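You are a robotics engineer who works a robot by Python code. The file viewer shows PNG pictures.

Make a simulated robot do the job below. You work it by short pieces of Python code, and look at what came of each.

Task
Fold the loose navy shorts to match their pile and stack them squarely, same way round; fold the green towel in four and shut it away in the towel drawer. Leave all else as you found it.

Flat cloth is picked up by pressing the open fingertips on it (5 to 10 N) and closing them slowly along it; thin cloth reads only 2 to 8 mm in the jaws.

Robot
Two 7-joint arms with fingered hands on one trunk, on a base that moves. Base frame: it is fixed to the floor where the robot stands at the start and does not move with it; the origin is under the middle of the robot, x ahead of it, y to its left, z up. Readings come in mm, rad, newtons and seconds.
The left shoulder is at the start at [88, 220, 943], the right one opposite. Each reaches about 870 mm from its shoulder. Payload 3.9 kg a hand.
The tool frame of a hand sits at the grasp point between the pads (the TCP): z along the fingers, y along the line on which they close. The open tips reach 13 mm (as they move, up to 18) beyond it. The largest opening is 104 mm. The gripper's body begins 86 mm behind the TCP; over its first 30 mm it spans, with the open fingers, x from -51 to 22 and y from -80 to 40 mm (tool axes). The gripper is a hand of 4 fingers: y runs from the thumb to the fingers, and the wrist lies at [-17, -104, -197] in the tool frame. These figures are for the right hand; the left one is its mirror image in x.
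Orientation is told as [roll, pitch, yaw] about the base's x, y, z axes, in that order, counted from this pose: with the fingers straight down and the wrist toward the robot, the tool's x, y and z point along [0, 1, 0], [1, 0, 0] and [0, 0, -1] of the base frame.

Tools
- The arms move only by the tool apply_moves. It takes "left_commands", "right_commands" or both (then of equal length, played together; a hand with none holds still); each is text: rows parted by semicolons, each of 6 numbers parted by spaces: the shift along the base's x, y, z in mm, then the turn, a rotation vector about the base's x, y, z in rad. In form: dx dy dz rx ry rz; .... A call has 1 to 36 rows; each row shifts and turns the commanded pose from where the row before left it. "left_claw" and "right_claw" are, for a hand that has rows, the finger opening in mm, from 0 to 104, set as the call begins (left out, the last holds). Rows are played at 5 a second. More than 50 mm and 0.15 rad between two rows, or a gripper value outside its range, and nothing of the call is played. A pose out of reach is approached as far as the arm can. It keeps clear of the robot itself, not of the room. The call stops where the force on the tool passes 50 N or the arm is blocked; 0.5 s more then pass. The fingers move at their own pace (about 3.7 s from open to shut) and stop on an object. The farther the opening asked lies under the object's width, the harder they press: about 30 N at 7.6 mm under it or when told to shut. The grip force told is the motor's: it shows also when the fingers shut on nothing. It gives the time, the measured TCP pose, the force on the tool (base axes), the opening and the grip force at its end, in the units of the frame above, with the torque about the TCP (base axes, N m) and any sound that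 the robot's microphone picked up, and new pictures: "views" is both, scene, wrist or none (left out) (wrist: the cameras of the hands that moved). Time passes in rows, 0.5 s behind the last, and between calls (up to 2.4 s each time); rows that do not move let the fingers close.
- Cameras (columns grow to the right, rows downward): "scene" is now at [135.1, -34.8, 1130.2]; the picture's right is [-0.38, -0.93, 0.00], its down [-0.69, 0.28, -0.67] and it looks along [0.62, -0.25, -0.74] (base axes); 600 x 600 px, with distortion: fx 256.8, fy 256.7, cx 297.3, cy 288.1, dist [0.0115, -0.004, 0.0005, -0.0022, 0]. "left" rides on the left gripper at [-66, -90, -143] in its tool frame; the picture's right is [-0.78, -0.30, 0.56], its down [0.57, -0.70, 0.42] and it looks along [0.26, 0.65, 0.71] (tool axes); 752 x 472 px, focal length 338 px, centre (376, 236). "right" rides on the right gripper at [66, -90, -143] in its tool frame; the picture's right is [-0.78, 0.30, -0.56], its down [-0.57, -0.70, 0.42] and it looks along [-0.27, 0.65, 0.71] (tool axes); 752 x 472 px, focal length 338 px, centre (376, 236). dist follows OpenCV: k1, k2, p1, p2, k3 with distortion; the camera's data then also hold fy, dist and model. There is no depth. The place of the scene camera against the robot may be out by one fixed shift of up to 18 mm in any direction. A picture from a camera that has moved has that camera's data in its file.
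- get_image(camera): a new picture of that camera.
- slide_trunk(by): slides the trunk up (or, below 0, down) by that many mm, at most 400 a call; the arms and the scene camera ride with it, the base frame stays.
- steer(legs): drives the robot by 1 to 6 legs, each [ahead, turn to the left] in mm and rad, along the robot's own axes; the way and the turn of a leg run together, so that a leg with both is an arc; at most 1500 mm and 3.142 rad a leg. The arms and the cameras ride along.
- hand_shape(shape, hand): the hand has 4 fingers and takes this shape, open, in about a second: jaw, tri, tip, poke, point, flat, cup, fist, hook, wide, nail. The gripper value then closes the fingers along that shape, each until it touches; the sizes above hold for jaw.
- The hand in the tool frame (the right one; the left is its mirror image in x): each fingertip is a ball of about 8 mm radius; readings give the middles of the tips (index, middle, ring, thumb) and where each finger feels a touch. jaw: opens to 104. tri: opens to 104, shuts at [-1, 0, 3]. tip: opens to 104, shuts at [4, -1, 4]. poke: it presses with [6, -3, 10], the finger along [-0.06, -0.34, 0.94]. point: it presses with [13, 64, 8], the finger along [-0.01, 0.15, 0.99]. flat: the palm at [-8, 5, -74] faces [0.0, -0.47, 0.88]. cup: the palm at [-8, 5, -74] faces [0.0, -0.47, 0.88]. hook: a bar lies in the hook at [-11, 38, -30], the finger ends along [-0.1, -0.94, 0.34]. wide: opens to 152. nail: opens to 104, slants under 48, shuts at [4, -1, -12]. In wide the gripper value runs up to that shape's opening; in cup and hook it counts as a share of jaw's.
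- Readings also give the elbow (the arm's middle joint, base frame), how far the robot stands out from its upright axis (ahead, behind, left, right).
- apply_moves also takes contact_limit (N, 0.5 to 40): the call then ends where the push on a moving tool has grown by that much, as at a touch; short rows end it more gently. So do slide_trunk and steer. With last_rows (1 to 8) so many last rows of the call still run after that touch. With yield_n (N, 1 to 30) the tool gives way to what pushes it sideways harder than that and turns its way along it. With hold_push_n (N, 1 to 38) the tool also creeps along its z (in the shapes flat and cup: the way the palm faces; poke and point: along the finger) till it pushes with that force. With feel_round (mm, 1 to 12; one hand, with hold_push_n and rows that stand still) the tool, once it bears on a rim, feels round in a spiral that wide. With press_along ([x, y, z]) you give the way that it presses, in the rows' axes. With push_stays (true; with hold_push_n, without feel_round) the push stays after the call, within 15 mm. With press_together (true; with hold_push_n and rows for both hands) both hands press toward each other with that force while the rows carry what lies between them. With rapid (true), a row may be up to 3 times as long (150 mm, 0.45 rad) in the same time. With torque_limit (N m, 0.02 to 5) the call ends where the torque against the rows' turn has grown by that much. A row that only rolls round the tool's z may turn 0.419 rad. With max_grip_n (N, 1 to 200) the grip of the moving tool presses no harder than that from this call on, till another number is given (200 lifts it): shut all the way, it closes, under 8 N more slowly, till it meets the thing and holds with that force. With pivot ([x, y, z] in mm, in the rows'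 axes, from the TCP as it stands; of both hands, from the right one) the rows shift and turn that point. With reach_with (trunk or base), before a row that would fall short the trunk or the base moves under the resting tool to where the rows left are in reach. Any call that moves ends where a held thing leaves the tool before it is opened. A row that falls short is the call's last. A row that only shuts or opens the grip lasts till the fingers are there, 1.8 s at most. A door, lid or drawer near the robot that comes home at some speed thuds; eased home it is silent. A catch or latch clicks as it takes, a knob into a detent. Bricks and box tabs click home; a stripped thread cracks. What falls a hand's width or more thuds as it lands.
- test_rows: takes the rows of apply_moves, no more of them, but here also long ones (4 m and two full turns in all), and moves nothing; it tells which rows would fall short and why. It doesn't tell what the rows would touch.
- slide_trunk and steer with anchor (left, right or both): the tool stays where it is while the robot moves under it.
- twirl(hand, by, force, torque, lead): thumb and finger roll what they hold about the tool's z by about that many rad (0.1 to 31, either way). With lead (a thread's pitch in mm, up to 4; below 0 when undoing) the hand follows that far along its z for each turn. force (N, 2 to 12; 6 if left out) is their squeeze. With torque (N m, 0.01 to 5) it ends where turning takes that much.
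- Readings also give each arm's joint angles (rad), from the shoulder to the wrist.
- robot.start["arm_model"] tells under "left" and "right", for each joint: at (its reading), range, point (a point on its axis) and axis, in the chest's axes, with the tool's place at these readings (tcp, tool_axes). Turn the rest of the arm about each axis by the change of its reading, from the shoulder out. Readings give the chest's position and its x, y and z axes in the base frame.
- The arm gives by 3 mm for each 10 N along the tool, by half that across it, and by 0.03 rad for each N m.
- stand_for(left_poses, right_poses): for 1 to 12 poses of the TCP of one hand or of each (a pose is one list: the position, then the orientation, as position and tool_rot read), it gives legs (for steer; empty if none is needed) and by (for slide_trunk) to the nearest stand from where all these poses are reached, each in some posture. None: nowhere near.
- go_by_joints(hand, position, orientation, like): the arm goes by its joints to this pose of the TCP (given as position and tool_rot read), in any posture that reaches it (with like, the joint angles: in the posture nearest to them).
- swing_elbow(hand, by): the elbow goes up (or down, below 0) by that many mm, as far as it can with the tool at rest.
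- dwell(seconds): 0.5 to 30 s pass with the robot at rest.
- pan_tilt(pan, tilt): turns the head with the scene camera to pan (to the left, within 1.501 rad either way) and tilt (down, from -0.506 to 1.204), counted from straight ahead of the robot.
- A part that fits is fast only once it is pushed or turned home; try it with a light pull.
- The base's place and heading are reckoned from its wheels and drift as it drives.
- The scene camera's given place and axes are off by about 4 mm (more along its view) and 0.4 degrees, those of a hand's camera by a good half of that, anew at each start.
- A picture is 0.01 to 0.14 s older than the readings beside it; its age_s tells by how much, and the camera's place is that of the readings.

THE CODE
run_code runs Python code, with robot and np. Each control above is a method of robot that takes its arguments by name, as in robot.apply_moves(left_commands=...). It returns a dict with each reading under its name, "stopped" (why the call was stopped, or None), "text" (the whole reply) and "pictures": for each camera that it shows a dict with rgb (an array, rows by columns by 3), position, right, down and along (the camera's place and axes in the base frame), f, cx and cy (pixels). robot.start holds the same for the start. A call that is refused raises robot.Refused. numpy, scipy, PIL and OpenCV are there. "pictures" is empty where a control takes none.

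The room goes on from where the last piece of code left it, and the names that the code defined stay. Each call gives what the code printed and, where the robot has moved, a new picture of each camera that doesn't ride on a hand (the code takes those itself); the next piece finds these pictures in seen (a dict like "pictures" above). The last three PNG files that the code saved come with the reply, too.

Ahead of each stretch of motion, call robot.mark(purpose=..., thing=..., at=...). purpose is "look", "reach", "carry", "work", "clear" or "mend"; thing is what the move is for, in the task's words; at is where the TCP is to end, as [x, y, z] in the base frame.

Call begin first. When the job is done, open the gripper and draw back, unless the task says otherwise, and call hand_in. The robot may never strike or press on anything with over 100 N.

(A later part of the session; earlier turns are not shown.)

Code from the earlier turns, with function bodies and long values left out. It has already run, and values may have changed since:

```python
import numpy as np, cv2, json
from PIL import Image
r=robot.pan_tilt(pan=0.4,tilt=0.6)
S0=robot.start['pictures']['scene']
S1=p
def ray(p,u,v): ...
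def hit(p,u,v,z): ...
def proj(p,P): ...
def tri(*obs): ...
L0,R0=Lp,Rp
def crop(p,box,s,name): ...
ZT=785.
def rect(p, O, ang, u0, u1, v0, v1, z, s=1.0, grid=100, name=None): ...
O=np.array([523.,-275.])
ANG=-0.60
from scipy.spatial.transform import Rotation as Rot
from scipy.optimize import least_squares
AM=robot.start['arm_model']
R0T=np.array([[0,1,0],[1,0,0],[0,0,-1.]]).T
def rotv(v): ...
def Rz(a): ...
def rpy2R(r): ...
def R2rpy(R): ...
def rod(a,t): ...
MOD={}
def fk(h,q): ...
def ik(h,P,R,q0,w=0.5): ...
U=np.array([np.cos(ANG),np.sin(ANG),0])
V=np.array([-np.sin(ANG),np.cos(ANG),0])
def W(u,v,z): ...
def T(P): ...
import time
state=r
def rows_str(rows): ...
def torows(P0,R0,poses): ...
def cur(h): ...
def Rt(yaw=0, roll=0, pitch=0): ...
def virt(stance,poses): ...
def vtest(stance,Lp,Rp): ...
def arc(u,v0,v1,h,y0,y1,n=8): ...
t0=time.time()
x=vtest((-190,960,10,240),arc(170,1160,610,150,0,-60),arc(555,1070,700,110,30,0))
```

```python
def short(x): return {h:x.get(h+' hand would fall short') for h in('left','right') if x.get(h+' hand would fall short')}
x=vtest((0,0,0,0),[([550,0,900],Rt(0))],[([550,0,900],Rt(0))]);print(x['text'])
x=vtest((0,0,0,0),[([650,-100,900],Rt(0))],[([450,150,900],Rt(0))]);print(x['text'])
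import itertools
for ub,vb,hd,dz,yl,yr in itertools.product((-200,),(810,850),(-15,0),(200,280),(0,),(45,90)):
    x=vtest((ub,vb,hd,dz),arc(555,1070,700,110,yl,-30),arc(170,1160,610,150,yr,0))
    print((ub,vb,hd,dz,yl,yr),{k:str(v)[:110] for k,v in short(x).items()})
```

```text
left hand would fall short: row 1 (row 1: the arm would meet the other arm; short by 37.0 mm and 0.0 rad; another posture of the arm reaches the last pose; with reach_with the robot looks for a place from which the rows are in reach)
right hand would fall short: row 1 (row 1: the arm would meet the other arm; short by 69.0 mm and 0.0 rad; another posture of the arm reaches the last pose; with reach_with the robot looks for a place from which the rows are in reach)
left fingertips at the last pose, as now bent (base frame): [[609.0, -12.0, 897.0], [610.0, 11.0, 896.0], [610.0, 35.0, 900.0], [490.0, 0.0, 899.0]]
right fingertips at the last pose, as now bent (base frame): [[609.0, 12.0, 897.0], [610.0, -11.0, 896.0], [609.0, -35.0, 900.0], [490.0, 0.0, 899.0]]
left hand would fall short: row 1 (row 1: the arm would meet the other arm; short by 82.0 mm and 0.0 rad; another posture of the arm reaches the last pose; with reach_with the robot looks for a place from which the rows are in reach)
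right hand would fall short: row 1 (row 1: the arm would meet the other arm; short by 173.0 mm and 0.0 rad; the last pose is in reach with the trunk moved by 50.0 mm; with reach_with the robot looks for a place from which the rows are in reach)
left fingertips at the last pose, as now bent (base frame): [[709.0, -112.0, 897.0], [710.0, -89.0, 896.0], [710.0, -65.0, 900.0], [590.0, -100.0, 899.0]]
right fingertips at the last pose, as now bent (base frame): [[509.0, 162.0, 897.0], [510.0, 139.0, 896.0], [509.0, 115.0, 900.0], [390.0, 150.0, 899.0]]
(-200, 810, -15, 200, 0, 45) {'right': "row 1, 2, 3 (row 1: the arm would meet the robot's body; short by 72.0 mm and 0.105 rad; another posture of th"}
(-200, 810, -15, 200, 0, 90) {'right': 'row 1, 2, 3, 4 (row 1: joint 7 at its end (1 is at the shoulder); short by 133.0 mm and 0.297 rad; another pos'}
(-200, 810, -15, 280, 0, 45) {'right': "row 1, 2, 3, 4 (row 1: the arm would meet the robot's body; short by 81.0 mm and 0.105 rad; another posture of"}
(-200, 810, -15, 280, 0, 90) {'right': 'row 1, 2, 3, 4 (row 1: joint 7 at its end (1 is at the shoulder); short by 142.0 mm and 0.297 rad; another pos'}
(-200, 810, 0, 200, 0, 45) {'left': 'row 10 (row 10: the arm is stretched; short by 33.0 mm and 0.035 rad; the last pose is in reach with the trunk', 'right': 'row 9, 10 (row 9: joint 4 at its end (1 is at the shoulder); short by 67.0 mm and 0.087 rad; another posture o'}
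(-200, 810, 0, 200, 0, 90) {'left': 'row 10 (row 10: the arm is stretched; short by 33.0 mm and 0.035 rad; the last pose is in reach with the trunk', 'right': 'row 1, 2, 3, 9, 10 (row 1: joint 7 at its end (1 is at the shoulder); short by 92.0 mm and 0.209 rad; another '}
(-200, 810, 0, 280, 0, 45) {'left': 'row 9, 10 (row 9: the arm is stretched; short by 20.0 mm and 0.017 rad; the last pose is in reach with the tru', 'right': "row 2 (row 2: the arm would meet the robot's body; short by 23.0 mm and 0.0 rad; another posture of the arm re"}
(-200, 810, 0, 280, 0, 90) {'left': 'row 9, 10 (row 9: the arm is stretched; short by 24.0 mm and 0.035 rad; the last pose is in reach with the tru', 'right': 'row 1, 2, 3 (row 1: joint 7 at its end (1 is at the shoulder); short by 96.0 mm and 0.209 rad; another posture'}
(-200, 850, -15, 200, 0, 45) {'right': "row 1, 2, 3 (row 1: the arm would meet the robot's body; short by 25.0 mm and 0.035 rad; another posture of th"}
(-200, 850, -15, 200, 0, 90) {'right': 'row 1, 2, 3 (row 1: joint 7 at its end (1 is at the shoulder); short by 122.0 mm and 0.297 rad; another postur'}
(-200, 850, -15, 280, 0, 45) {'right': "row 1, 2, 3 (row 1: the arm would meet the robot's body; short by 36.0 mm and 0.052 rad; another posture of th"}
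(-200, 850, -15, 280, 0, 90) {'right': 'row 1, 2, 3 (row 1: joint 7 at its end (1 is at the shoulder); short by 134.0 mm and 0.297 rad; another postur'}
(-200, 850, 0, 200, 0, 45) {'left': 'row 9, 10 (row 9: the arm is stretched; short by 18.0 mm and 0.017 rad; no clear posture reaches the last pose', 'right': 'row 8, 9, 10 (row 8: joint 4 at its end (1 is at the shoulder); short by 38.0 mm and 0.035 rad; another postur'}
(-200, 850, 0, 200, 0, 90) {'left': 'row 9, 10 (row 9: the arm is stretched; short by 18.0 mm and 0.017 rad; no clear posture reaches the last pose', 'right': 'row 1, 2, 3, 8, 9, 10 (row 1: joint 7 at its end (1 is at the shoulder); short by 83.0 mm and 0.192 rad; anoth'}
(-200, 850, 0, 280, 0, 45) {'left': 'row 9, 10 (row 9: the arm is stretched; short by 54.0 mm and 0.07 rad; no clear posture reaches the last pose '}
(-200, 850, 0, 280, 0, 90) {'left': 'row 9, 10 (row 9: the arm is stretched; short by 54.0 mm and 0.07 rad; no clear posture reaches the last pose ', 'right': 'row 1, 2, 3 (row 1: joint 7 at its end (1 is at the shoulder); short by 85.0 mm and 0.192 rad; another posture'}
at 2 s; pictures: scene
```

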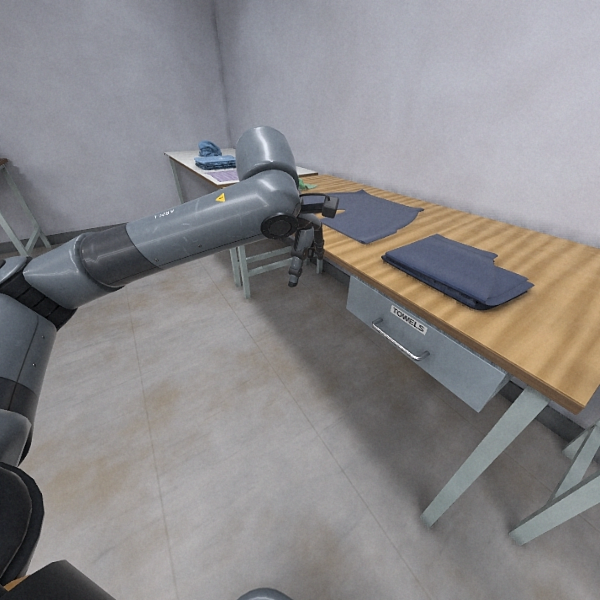

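```python
def upd(x):
    global state
    if 'left_position' in x: state=x
    return x
def brief(x,hands=('left','right')):
    print('t',x['time'],'stopped:',x['stopped'])
    for h in hands:
        print(h,'T',T(x[h+'_position']),'rpyT',np.degrees(Rot.from_matrix(Rz(-ANG)@rpy2R(x[h+'_tool_rot'])@R0T.T).as_euler('xyz')),'F',Rz(-ANG)@np.array(x[h+'_contact_force']),'w',x[h+'_grip_width'],'g',x[h+'_grasp_force'],'q',x[h+'_joint angles'],'elb',T(x[h+'_elbow']))
    b=x['robot x, y, heading'];print('base',T([b[0],b[1],0])[:2],np.degrees(b[2]-ANG).round(1),'chest z',x['chest position'][2])
    for k in x:
        if k not in robot.start and k not in('taken',): print(k,':',x[k])
robot.mark(purpose="reach",thing="loose navy shorts",at=W(170,1050,1145).tolist())
upd(robot.slide_trunk(by=260))
upd(robot.pan_tilt(pan=0,tilt=0.85))
th1=np.radians(88.2);th2=np.radians(-5)
x=upd(robot.steer(legs=[[0,th1-0.605],[787,0],[150*(th1-th2),th2-th1]]))
brief(x)
S2=x['pictures']['scene'];L2=robot.get_image(camera='left')['pictures']['left'];R2=robot.get_image(camera='right')['pictures']['right']
rect(S2,O,ANG,-150,850,0,1700,ZT,0.8,name='a.png')
Image.fromarray(L2['rgb']).save('l.png');Image.fromarray(R2['rgb']).save('r.png')
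```

```text
t 17.2 stopped: None
left T [ 173.   969.5 1145.6] rpyT [ 0.   0.2 -7.3] F [-0.1 -0.1  0.1] w 103.6 g 0.0 q [1.051, 1.255, -0.628, 2.149, 1.171, -1.567, 1.028] elb [-104.3 1270.  1202. ]
right T [  64.   477.9 1152. ] rpyT [ 0.  -0.3 -6.8] F [ 0.   0.  -0.4] w 103.7 g 0.1 q [0.543, 1.464, 0.003, 1.859, -1.763, 1.499, -2.707] elb [-313.2  332.2 1194. ]
base [-416.   851.3] -6.8 chest z 1191.2
cut short : leg 3
at 17 s; pictures: scene, a.png, l.png, r.png
```

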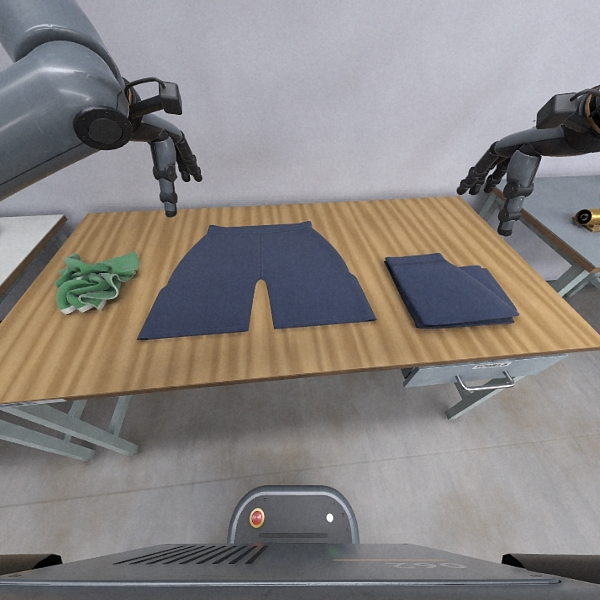

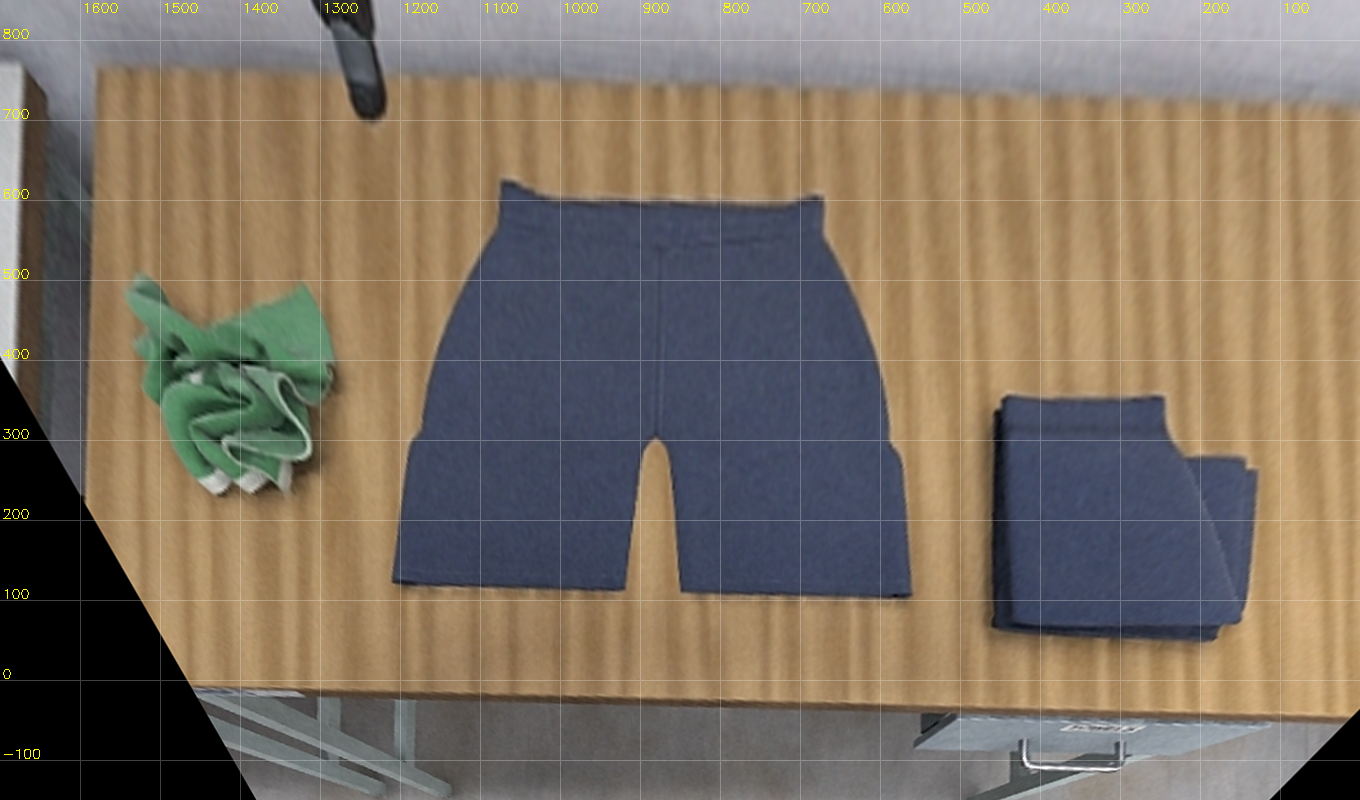

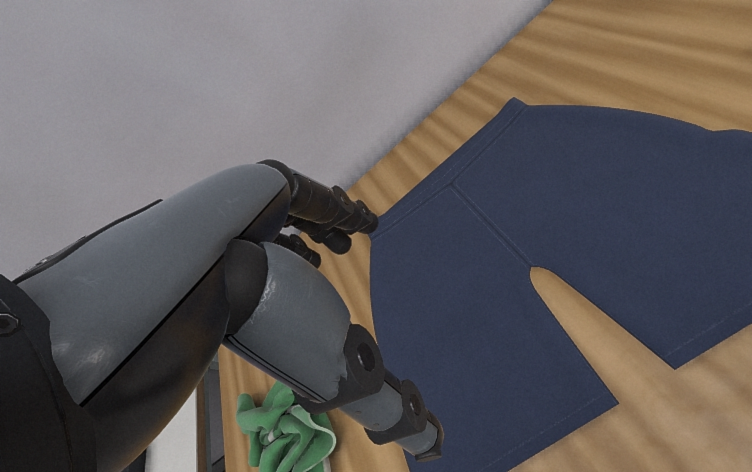

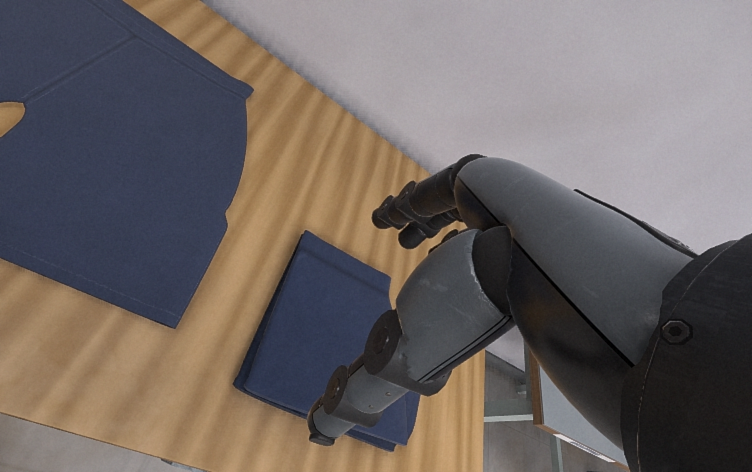

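```python
print(x['text'])
def bright(p,g=0.6):
    q=dict(p);q['rgb']=(255*(p['rgb']/255.)**g).astype(np.uint8);return q
crop(bright(S2),(120,200,400,350),5,'a.png');crop(bright(L2),(360,80,752,420),3,'l.png');crop(bright(R2),(0,0,440,472),2.5,'r.png')
```

```text
time: 17.2
left_position: [1213.2, 427.5, 1145.6]
left_tool_rot: [0.0, 0.003, -0.728]
left_contact_force: [-0.1, 0.0, 0.1]
left_moment: [0.01, -0.02, 0.0]
left_grip_width: 103.6
left_grasp_force: 0.0
left_shape: jaw
left_fingertips: [[-11.8, 59.5, 3.0], [11.2, 59.9, 4.2], [35.3, 59.8, 1.0], [0.2, -59.7, 0.5]]
left_joint angles: [1.051, 1.255, -0.628, 2.149, 1.171, -1.567, 1.028]
left_elbow: [1154.0, 832.1, 1202.0]
right_position: [845.7, 83.3, 1152.0]
right_tool_rot: [0.0, -0.005, -0.719]
right_contact_force: [0.0, 0.0, -0.4]
right_moment: [-0.02, -0.02, 0.01]
right_grip_width: 103.7
right_grasp_force: 0.1
right_shape: jaw
right_fingertips: [[11.6, 59.2, 2.8], [-11.2, 59.8, 3.3], [-35.1, 59.5, -0.1], [0.3, -60.5, 1.3]]
right_joint angles: [0.543, 1.464, 0.003, 1.859, -1.763, 1.499, -2.707]
right_elbow: [452.1, 176.0, 1194.0]
trunk travel left (down, up): [-644.0, 296.0]
robot x, y, heading: [660.3, 662.5, -0.719]
stands out: [650.0, 240.0, 530.0, 570.0]
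chest position: [659.2, 660.4, 1191.2]
chest axes: [[0.7493, -0.6622, 0.0], [0.6622, 0.7493, -0.0002], [0.0002, 0.0002, 1.0]]
head pan, tilt: [0.002, 0.85]
cut short: leg 3
at 17 s; pictures: a.png, l.png, r.png
```

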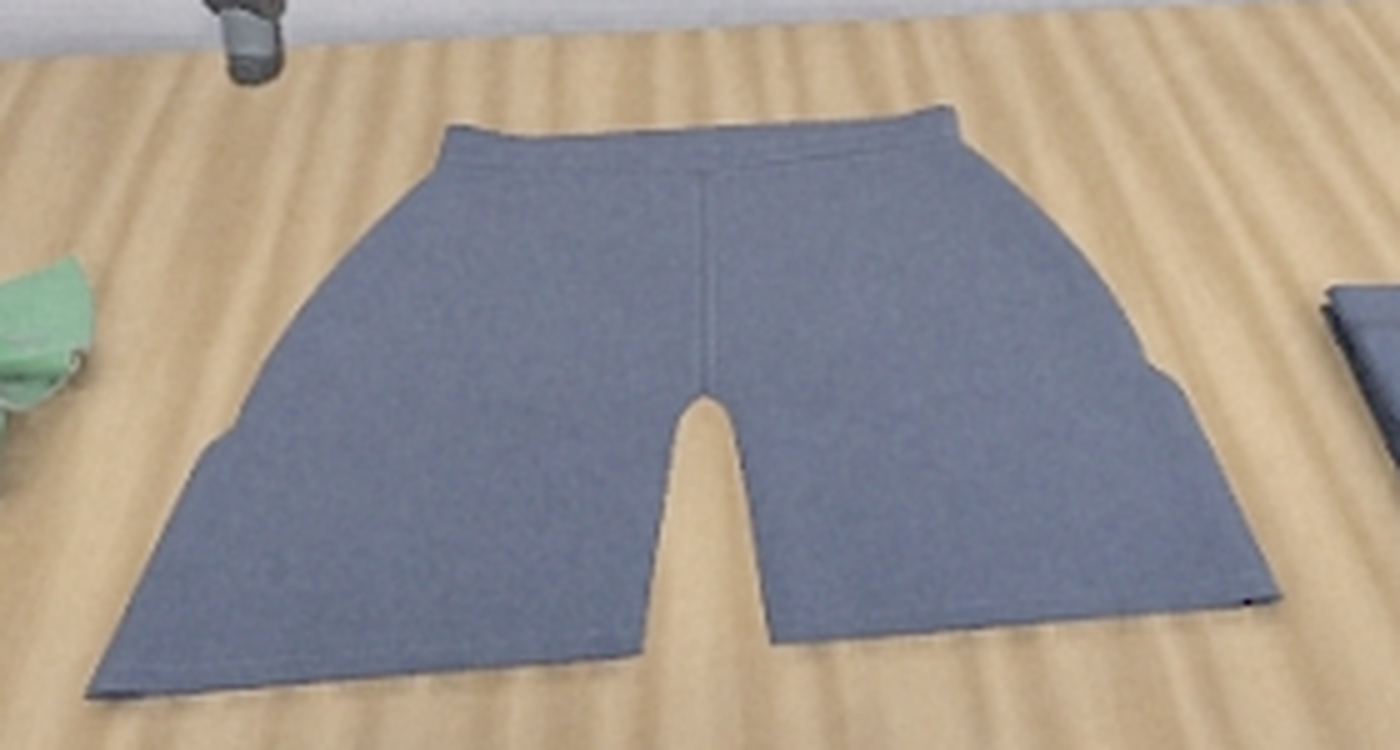

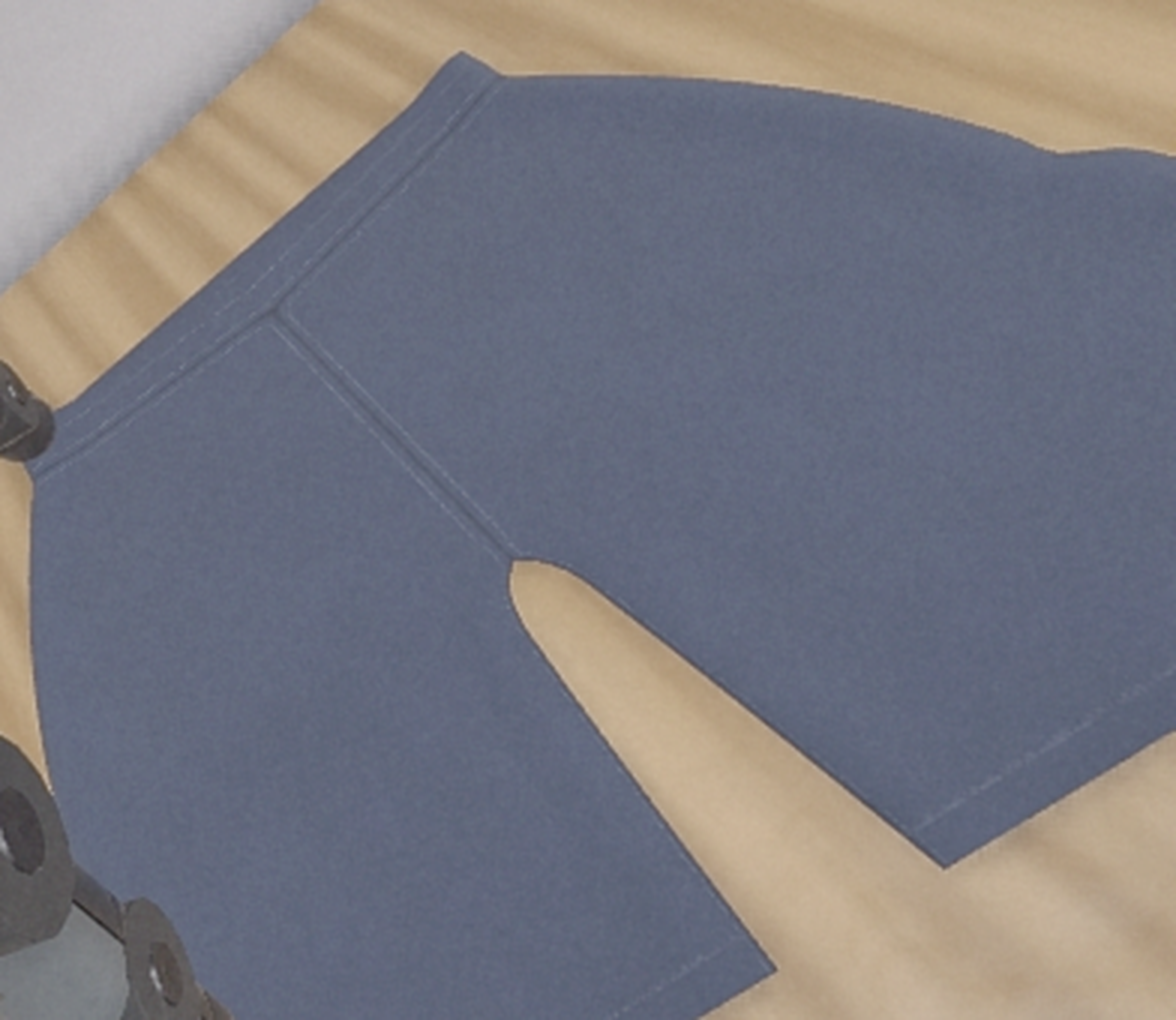

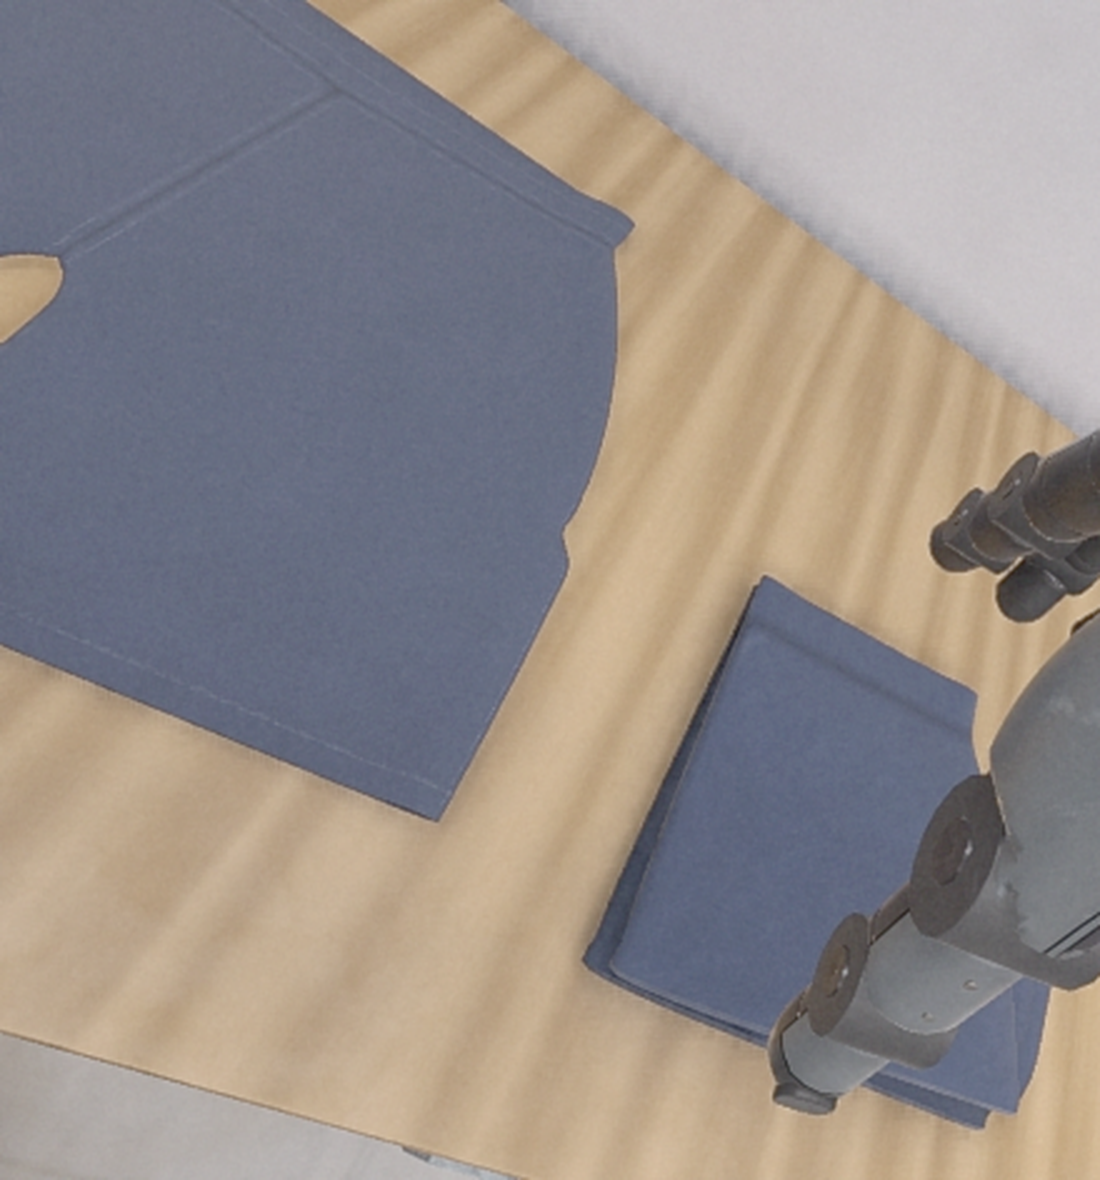

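```python
def px(box,s,x,y): return (box[0]+(x+.5)/s-.5,box[1]+(y+.5)/s-.5)
sS=lambda x,y:px((120,200),5,x,y); sL=lambda x,y:px((360,80),3,x,y); sR=lambda x,y:px((0,0),2.5,x,y)
pts={'crotch':dict(S=sS(705,394),L=sL(513,559),R=sR(60,257)),
'band':dict(S=sS(704,173),L=sL(274,314),R=sR(342,88)),
'waistR':dict(S=sS(952,105),L=sL(463,51),R=sR(635,224)),
'bandR':dict(S=sS(962,141),L=sL(500,75),R=sR(615,249)),
'notchR':dict(S=sS(1147,362),L=sL(1055,154),R=sR(564,530)),
'hemRi':dict(S=sS(772,645),L=sL(946,868)),
'hemLi':dict(S=sS(641,654),L=sL(776,970)),
'hemRo':dict(S=sS(1282,598),R=sR(438,822)),
'pileTL':dict(S=sS(1331,287),R=sR(765,575))}
cams=dict(S=S2,L=L2,R=R2)
for k,d in pts.items():
    X,e=tri(*[(cams[c],*d[c]) for c in d]);s=''
    if 'L' in d and 'R' in d:
        X2,e2=tri((L2,*d['L']),(R2,*d['R']));s=(T(X2),np.array(e2),T(hit(S2,*d['S'],X2[2])))
    print(k,T(X),np.array(e),s)
```

```text
crotch [298.4 870.8 788. ] [8.8 6.5 5.1] (array([296.4, 865.7, 789.4]), array([3.5, 3.5]), array([300.6, 879.3, 789.4]))
band [523.1 864.6 792.2] [9.  8.5 6.4] (array([519.8, 859.6, 793.3]), array([5.8, 5.8]), array([527.1, 873.1, 793.3]))
waistR [570.2 669.1 803.8] [9.2 6.6 5.5] (array([569.4, 664.6, 801.6]), array([3.8, 3.8]), array([580.3, 676. , 801.6]))
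bandR [538.6 668.2 796. ] [6.3 5.  4.7] (array([537. , 665. , 796.9]), array([3.6, 3.6]), array([538.8, 674.6, 796.9]))
notchR [288.9 587.5 794.6] [5.4 5.9 6.4] (array([288.1, 584.7, 795.1]), array([5.5, 5.5]), array([288.9, 593.2, 795.1]))
hemRi [102.2 844.4 800.1] [4.1 4.1] 
hemLi [104.4 912.4 801.1] [5.1 5.1] 
hemRo [110.2 557.6 777.8] [0.6 0.6] 
pileTL [332.3 456.8 806.8] [0.1 0.1]
at 17 s; pictures: none, as the robot has not moved
```

```python
def tips(x,h):
    P=np.array(x[h+'_position']);R=rpy2R(x[h+'_tool_rot']);return P+np.array(x[h+'_fingertips'])@R.T
im=bright(S2)['rgb'].copy();im=cv2.resize(im,None,fx=4,fy=4,interpolation=cv2.INTER_CUBIC)
for h in('left','right'):
    for q in proj(S2,tips(state,h)): cv2.circle(im,tuple(int(round(c)) for c in (q+.5)*4-.5),4,(255,0,0),-1)
Image.fromarray(np.hstack([im[550:950,520:920],im[600:1000,1750:2150]])).save('a.png')
rng=np.random.default_rng(0)
def chestT(stance,P,R):
    ub,vb,hd,zc=stance;Rb=Rz(-np.radians(hd));return Rb@(np.array(P,float)-[ub,vb,zc]),Rb@R
def sols(h,P,R,n=40):
    rg=MOD[h][5];out=[]
    for i in range(n):
        q,e=ik(h,P,R,rng.uniform(rg[:,0],rg[:,1]),w=0.05)
        if e<1: out.append(q)
    return out
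np.set_printoptions(precision=2)
st=(-170,840,-10,1170)
for nm,P,R in(('start',[165,1165,795],Rt(90)),('end',[165,580,800],Rt(90,30))):
    print(nm)
    for q in sorted(sols('right',*chestT(st,P,R)),key=lambda q:(q[5]>0,q[2])):
        print(q,fk('right',q)[2][3].round())
```

```text
start
[ 1.58 -0.27 -1.75  1.29  1.35 -0.48  0.27] [318. -45. -37.]
[ 1.5  -0.27 -1.7   1.28  1.29 -0.55  0.24] [318. -52. -55.]
[ 1.39 -0.26 -1.63  1.28  1.21 -0.63  0.19] [315. -59. -77.]
[ 1.26 -0.27 -1.56  1.27  1.12 -0.73  0.12] [ 306.  -66. -105.]
[ 1.21 -0.27 -1.53  1.27  1.08 -0.77  0.09] [ 302.  -68. -116.]
[ 1.12 -0.29 -1.47  1.26  1.01 -0.83  0.04] [ 291.  -71. -134.]
[ 1.08 -0.3  -1.45  1.25  0.98 -0.86  0.02] [ 286.  -71. -141.]
[ 0.96 -0.33 -1.37  1.24  0.89 -0.95 -0.06] [ 267.  -71. -163.]
[ 0.89 -0.35 -1.33  1.23  0.83 -0.99 -0.11] [ 255.  -69. -174.]
[ 1.87 -0.37 -2.12  1.03 -0.14  0.25  2.17] [296. -12.  12.]
[ 1.85 -0.36 -2.1   1.02 -0.22  0.27  2.22] [298. -13.   8.]
[ 1.72 -0.34 -1.98  0.94 -0.65  0.36  2.47] [306. -25. -14.]
[ 1.68 -0.33 -1.93  0.92 -0.79  0.4   2.53] [308. -29. -23.]
[ 1.33 -0.31 -1.53  0.87 -1.54  0.67  2.7 ] [304. -53. -91.]
[ 1.28 -0.31 -1.47  0.87 -1.63  0.71  2.7 ] [ 301.  -55. -100.]
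[ 1.27 -0.31 -1.46  0.87 -1.64  0.72  2.7 ] [ 300.  -55. -102.]
[ 1.06 -0.34 -1.24  0.88 -1.96  0.87  2.66] [ 280.  -61. -139.]
end
[ 1.65  1.09 -2.54  1.63 -2.66 -1.11 -2.61] [ 307. -404.   72.]
[ 1.65  1.09 -2.54  1.63 -2.66 -1.11 -2.61] [ 307. -404.   72.]
[ 1.65  1.1  -2.53  1.63 -2.66 -1.11 -2.61] [ 306. -405.   71.]
[ 1.56  1.21 -2.36  1.67 -2.83 -1.05 -2.49] [ 285. -429.   61.]
[ 1.56  1.21 -2.36  1.67 -2.83 -1.05 -2.49] [ 285. -429.   61.]
[ 1.56  1.21 -2.36  1.67 -2.83 -1.05 -2.49] [ 285. -429.   61.]
[ 1.56  1.21 -2.36  1.67 -2.83 -1.05 -2.49] [ 285. -429.   61.]
[ 0.81  1.44 -1.36  1.81  2.83 -1.01 -2.02] [ 196. -489.  -11.]
[ 0.63  1.43 -1.14  1.83  2.73 -1.04 -1.93] [ 179. -494.  -30.]
[ 0.01  1.06 -0.3   1.88  2.17 -1.31 -1.56] [ 100. -471. -149.]
[-0.08  0.79 -0.09  1.89  1.94 -1.53 -1.45] [  78. -427. -206.]
[-0.08  0.77 -0.07  1.89  1.93 -1.54 -1.44] [  77. -424. -209.]
[-0.09  0.44  0.12  1.9   1.68 -1.83 -1.38] [  73. -349. -262.]
[ 0.96  1.43 -1.86  1.73 -0.08  1.01  0.68] [ 203. -486.   -6.]
[ 0.84  1.43 -1.72  1.72 -0.15  1.02  0.73] [ 193. -490.  -17.]
[ 0.83  1.43 -1.7   1.72 -0.16  1.02  0.74] [ 192. -490.  -19.]
[ 0.76  1.43 -1.61  1.71 -0.2   1.03  0.77] [ 187. -492.  -25.]
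[ 0.71  1.43 -1.55  1.7  -0.23  1.04  0.79] [ 182. -493.  -31.]
[ 0.4   1.36 -1.13  1.65 -0.45  1.1   0.95] [ 154. -494.  -69.]
[ 0.35  1.33 -1.06  1.64 -0.5   1.12  0.99] [ 148. -493.  -78.]
[ 0.26  1.28 -0.92  1.62 -0.58  1.15  1.04] [ 138. -490.  -94.]
[ 0.22  1.26 -0.86  1.62 -0.62  1.17  1.07] [ 134. -489. -101.]
[-0.03  0.86 -0.3   1.54 -1.12  1.48  1.31] [  91. -437. -196.]
[-0.05  0.77 -0.2   1.53 -1.22  1.55  1.34] [  86. -420. -213.]
at 17 s; pictures: a.png
```

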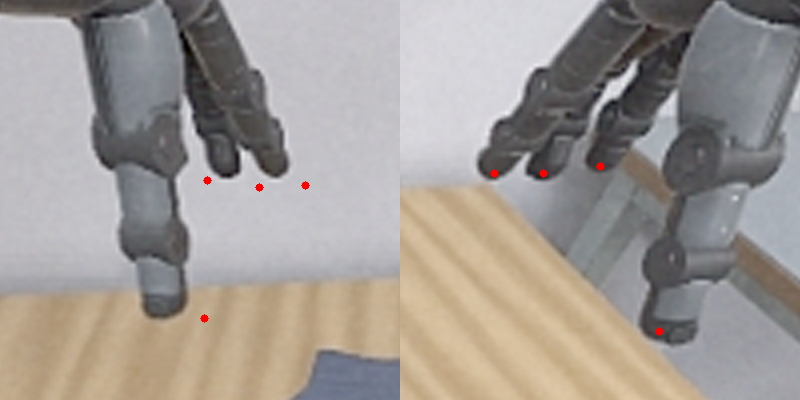

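```python
ims=[]
for h,pp,box in(('left',L2,(300,170,470,472)),('right',R2,(282,170,452,472))):
    im=cv2.resize(bright(pp,0.5)['rgb'],None,fx=3,fy=3,interpolation=cv2.INTER_CUBIC)
    tp=tips(state,h)
    for q,t in zip(proj(pp,tp),tp):
        d=(t-pp['position'])@pp['along']
        cv2.circle(im,tuple(int(round(c)) for c in (q+.5)*3-.5),int(8*338/d*3),(255,0,0),1)
    ims.append(im[box[1]*3:box[3]*3,box[0]*3:box[2]*3])
Image.fromarray(np.hstack(ims)).save('a.png')
def adj(p,t,w,F):
    q=dict(p);Rr=rotv(F@w);q['position']=np.array(p['position'])+F@t
    for k in('right','down','along'): q[k]=Rr@np.array(p[k])
    return q
def camF(p): return np.array([p['right'],p['down'],p['along']]).T
def chestF(x): return np.array(x['chest axes']).T
f4=lambda x,y:((x+.5)/4-.5,(y+.5)/4-.5)
tipobs=[('left',3,f4(520+164,550+300)),('left',0,f4(520+273,550+162)),('left',1,f4(520+223,550+163)),
('right',3,f4(1350+669,600+323)),('right',0,f4(1350+495,600+164)),('right',1,f4(1350+545,600+166)),('right',2,f4(1350+603,600+156))]
keys=list(pts);X0=np.array([tri(*[(cams[c],*pts[k][c]) for c in pts[k]])[0] for k in keys])
flat=['crotch','band','notchR','hemRi','hemLi','hemRo']
def res(z):
    S=adj(S2,z[0:3],z[3:6],chestF(state));off={'left':z[6:9],'right':z[9:12]}
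    Lc=adj(L2,off['left']+z[12:15],z[15:18],np.eye(3));Rc=adj(R2,off['right']+z[18:21],z[21:24],np.eye(3))
    cs=dict(S=S,L=Lc,R=Rc);X=z[25:].reshape(-1,3);e=[]
    for k,P in zip(keys,X):
        for c in pts[k]: e+=list((proj(cs[c],P)[0]-pts[k][c])/0.6)
        if k in flat: e.append((P[2]-z[24])/2)
    for h,i,uv in tipobs: e+=list((proj(S,tips(state,h)[i]+off[h])[0]-uv)/0.8)
    e+=list(z[0:3]/10)+list(z[3:6]/0.007)+list(z[6:12]/2.5)+list(z[12:15]/2)+list(z[18:21]/2)+list(z[15:18]/0.006)+list(z[21:24]/0.006)
    return np.array(e)
s=least_squares(res,np.r_[np.zeros(24),790,X0.ravel()],x_scale='jac');z=s.x
np.set_printoptions(precision=3)
print(s.cost,z[:25]);print(s.fun.round(1))
np.set_printoptions(precision=1)
for k,P in zip(keys,z[25:].reshape(-1,3)): print(k,T(P))
SC=(z[0:3].copy(),z[3:6].copy())
```

```text
12.755375357677703 [  8.514  -6.131 -12.086  -0.004  -0.     -0.003   1.502  -0.502   1.602  -1.647   1.142  -0.846   0.152  -1.485  -0.519  -0.001  -0.001   0.003  -0.837
   0.624   0.137   0.004   0.002  -0.002 789.549]
[ 0.4  0.3  0.5  0.4  0.2 -0.9 -0.7 -0.2  0.  -0.8 -1.4 -1.   1.2  0.1  0.6  0.7  0.2  0.4  0.4 -0.8 -0.6 -1.   0.6  0.9  0.7 -0.3  0.3 -0.2 -0.5 -0.4 -0.4
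  1.   0.6 -0.3 -0.2  0.1 -0.1 -0.2 -0.2  0.1  0.  -0.1  0.   0.   0.6  0.1 -0.2  0.2 -0.4 -0.5  0.   0.3 -0.2 -0.8  0.   0.6  0.7  0.8 -0.4  0.6  0.1 -0.3
  0.1 -0.8  0.2  0.2  0.9 -0.6 -1.2 -0.6 -0.  -0.5  0.6 -0.2  0.6 -0.7  0.5 -0.3  0.1 -0.7 -0.3 -0.4  0.3  0.1 -0.1 -0.2  0.5  0.6  0.4 -0.3]
crotch [296.7 866.3 788.1]
band [522.8 860.8 789.7]
waistR [573.7 664.8 797.3]
bandR [540.9 664.8 791.9]
notchR [289.7 583.8 790.7]
hemRi [107.6 837.9 789.2]
hemLi [109.9 906.6 789.6]
hemRo [101.5 557.9 790. ]
pileTL [317.4 459.5 817.6]
at 17 s; pictures: a.png
```

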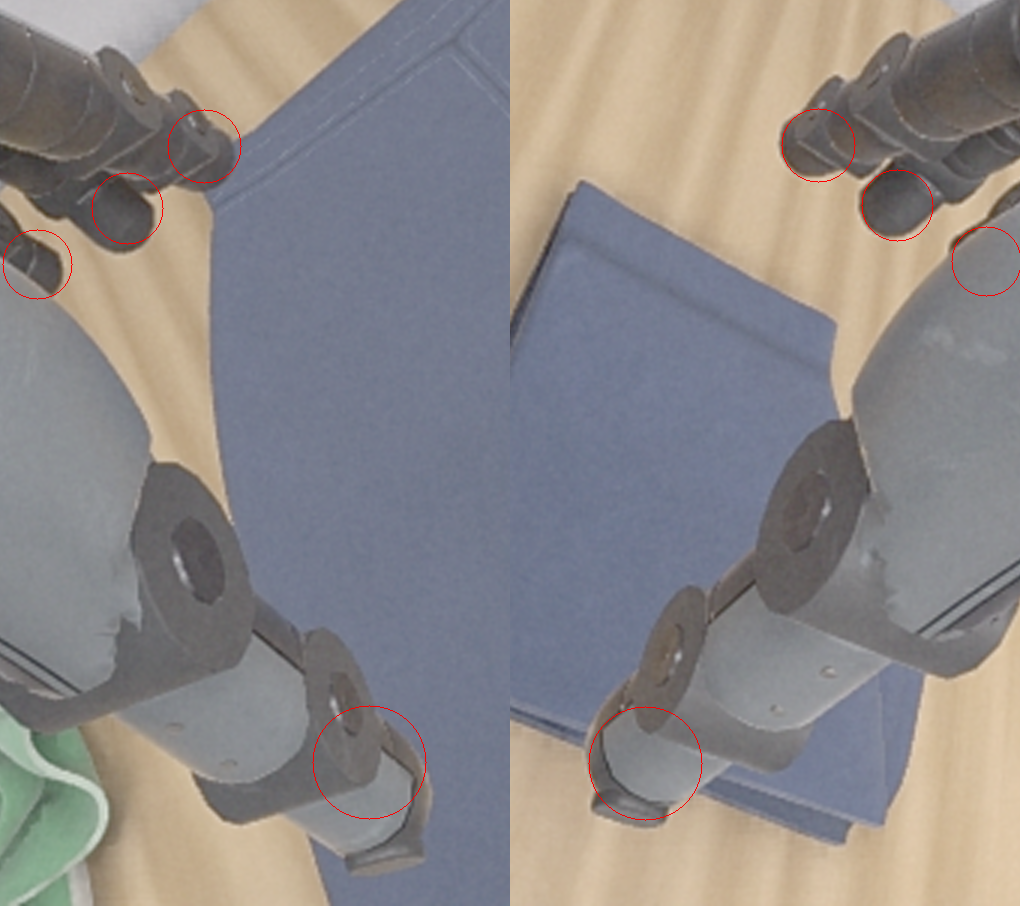

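```python
ZT=787.
def fixS(p,x=None): return adj(p,SC[0],SC[1],chestF(x or state))
def snap(c='scene'):
    p=robot.get_image(camera=c)['pictures'][c]
    return fixS(p) if c=='scene' else p
def avgsnap(c='scene',n=5):
    ps=[snap(c) for i in range(n)];q=dict(ps[-1]);q['rgb']=np.mean([a['rgb'] for a in ps],0).round().astype(np.uint8);return q
def setframe(o,a):
    global O,ANG,U,V
    O=np.array(o[:2],float);ANG=a;U=np.array([np.cos(a),np.sin(a),0]);V=np.array([-np.sin(a),np.cos(a),0])
def top(p,u0,u1,v0,v1,z=None,s=1.5,name='a.png',g=0.7,grid=50): return rect(bright(p,g),O,ANG,u0,u1,v0,v1,ZT if z is None else z,s,grid,name)
def edgefit(p,vs):
    # front edge of the table top: brightness falls from top to the front face
    out=[]
    for v in vs:
        im=rect(p,O,ANG,-90,40,v-15,v+15,ZT,2,0).astype(float).mean((1,2));im=np.convolve(im,np.ones(3)/3,'same')
        d=im[8:-4]-im[12:];i=np.argmax(d)+10;out.append((v,40-i/2))
    return np.array(out)
S2c=avgsnap()
e=edgefit(S2c,np.arange(200,1300,100));print(e.T);k=np.polyfit(e[:,0],e[:,1],1);print(k[0]*1000,k[1])
setframe(W(k[1],0,0),ANG-np.arctan(k[0]))
print(T(hit(S2c,459,196,ZT)),T(hit(S2c,88,213,ZT)))
brief(state)
top(S2c,-60,700,500,1280,z=790,s=1.5,name='a.png');top(S2c,0,420,80,540,z=817,s=2.5,name='b.png');top(R2,0,420,80,540,z=817,s=2.5,name='c.png');
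```

```text
[[ 200.   300.   400.   500.   600.   700.   800.   900.  1000.  1100.  1200. ]
 [ -88.5  -88.5  -88.5  -88.5  -28.   -88.5  -22.   -19.5  -17.   -14.   -88.5]]
59.6818181818182 -99.18636363636362
[800.1  18.4 787. ] [ 752.1 1589.5  787. ]
t 17.2 stopped: None
left T [ 213.9  984.  1145.6] rpyT [ 0.   0.2 -3.9] F [-0.1 -0.1  0.1] w 103.6 g 0.0 q [1.051, 1.255, -0.628, 2.149, 1.171, -1.567, 1.028] elb [ -80.8 1267.5 1202. ]
right T [ 134.4  486.8 1152. ] rpyT [-0.  -0.3 -3.4] F [ 0.   0.  -0.4] w 103.7 g 0.1 q [0.543, 1.464, 0.003, 1.859, -1.763, 1.499, -2.707] elb [-233.4  318.9 1194. ]
base [-367.   830.9] -3.4 chest z 1191.2
cut short : leg 3
at 17 s; pictures: a.png, b.png, c.png
```

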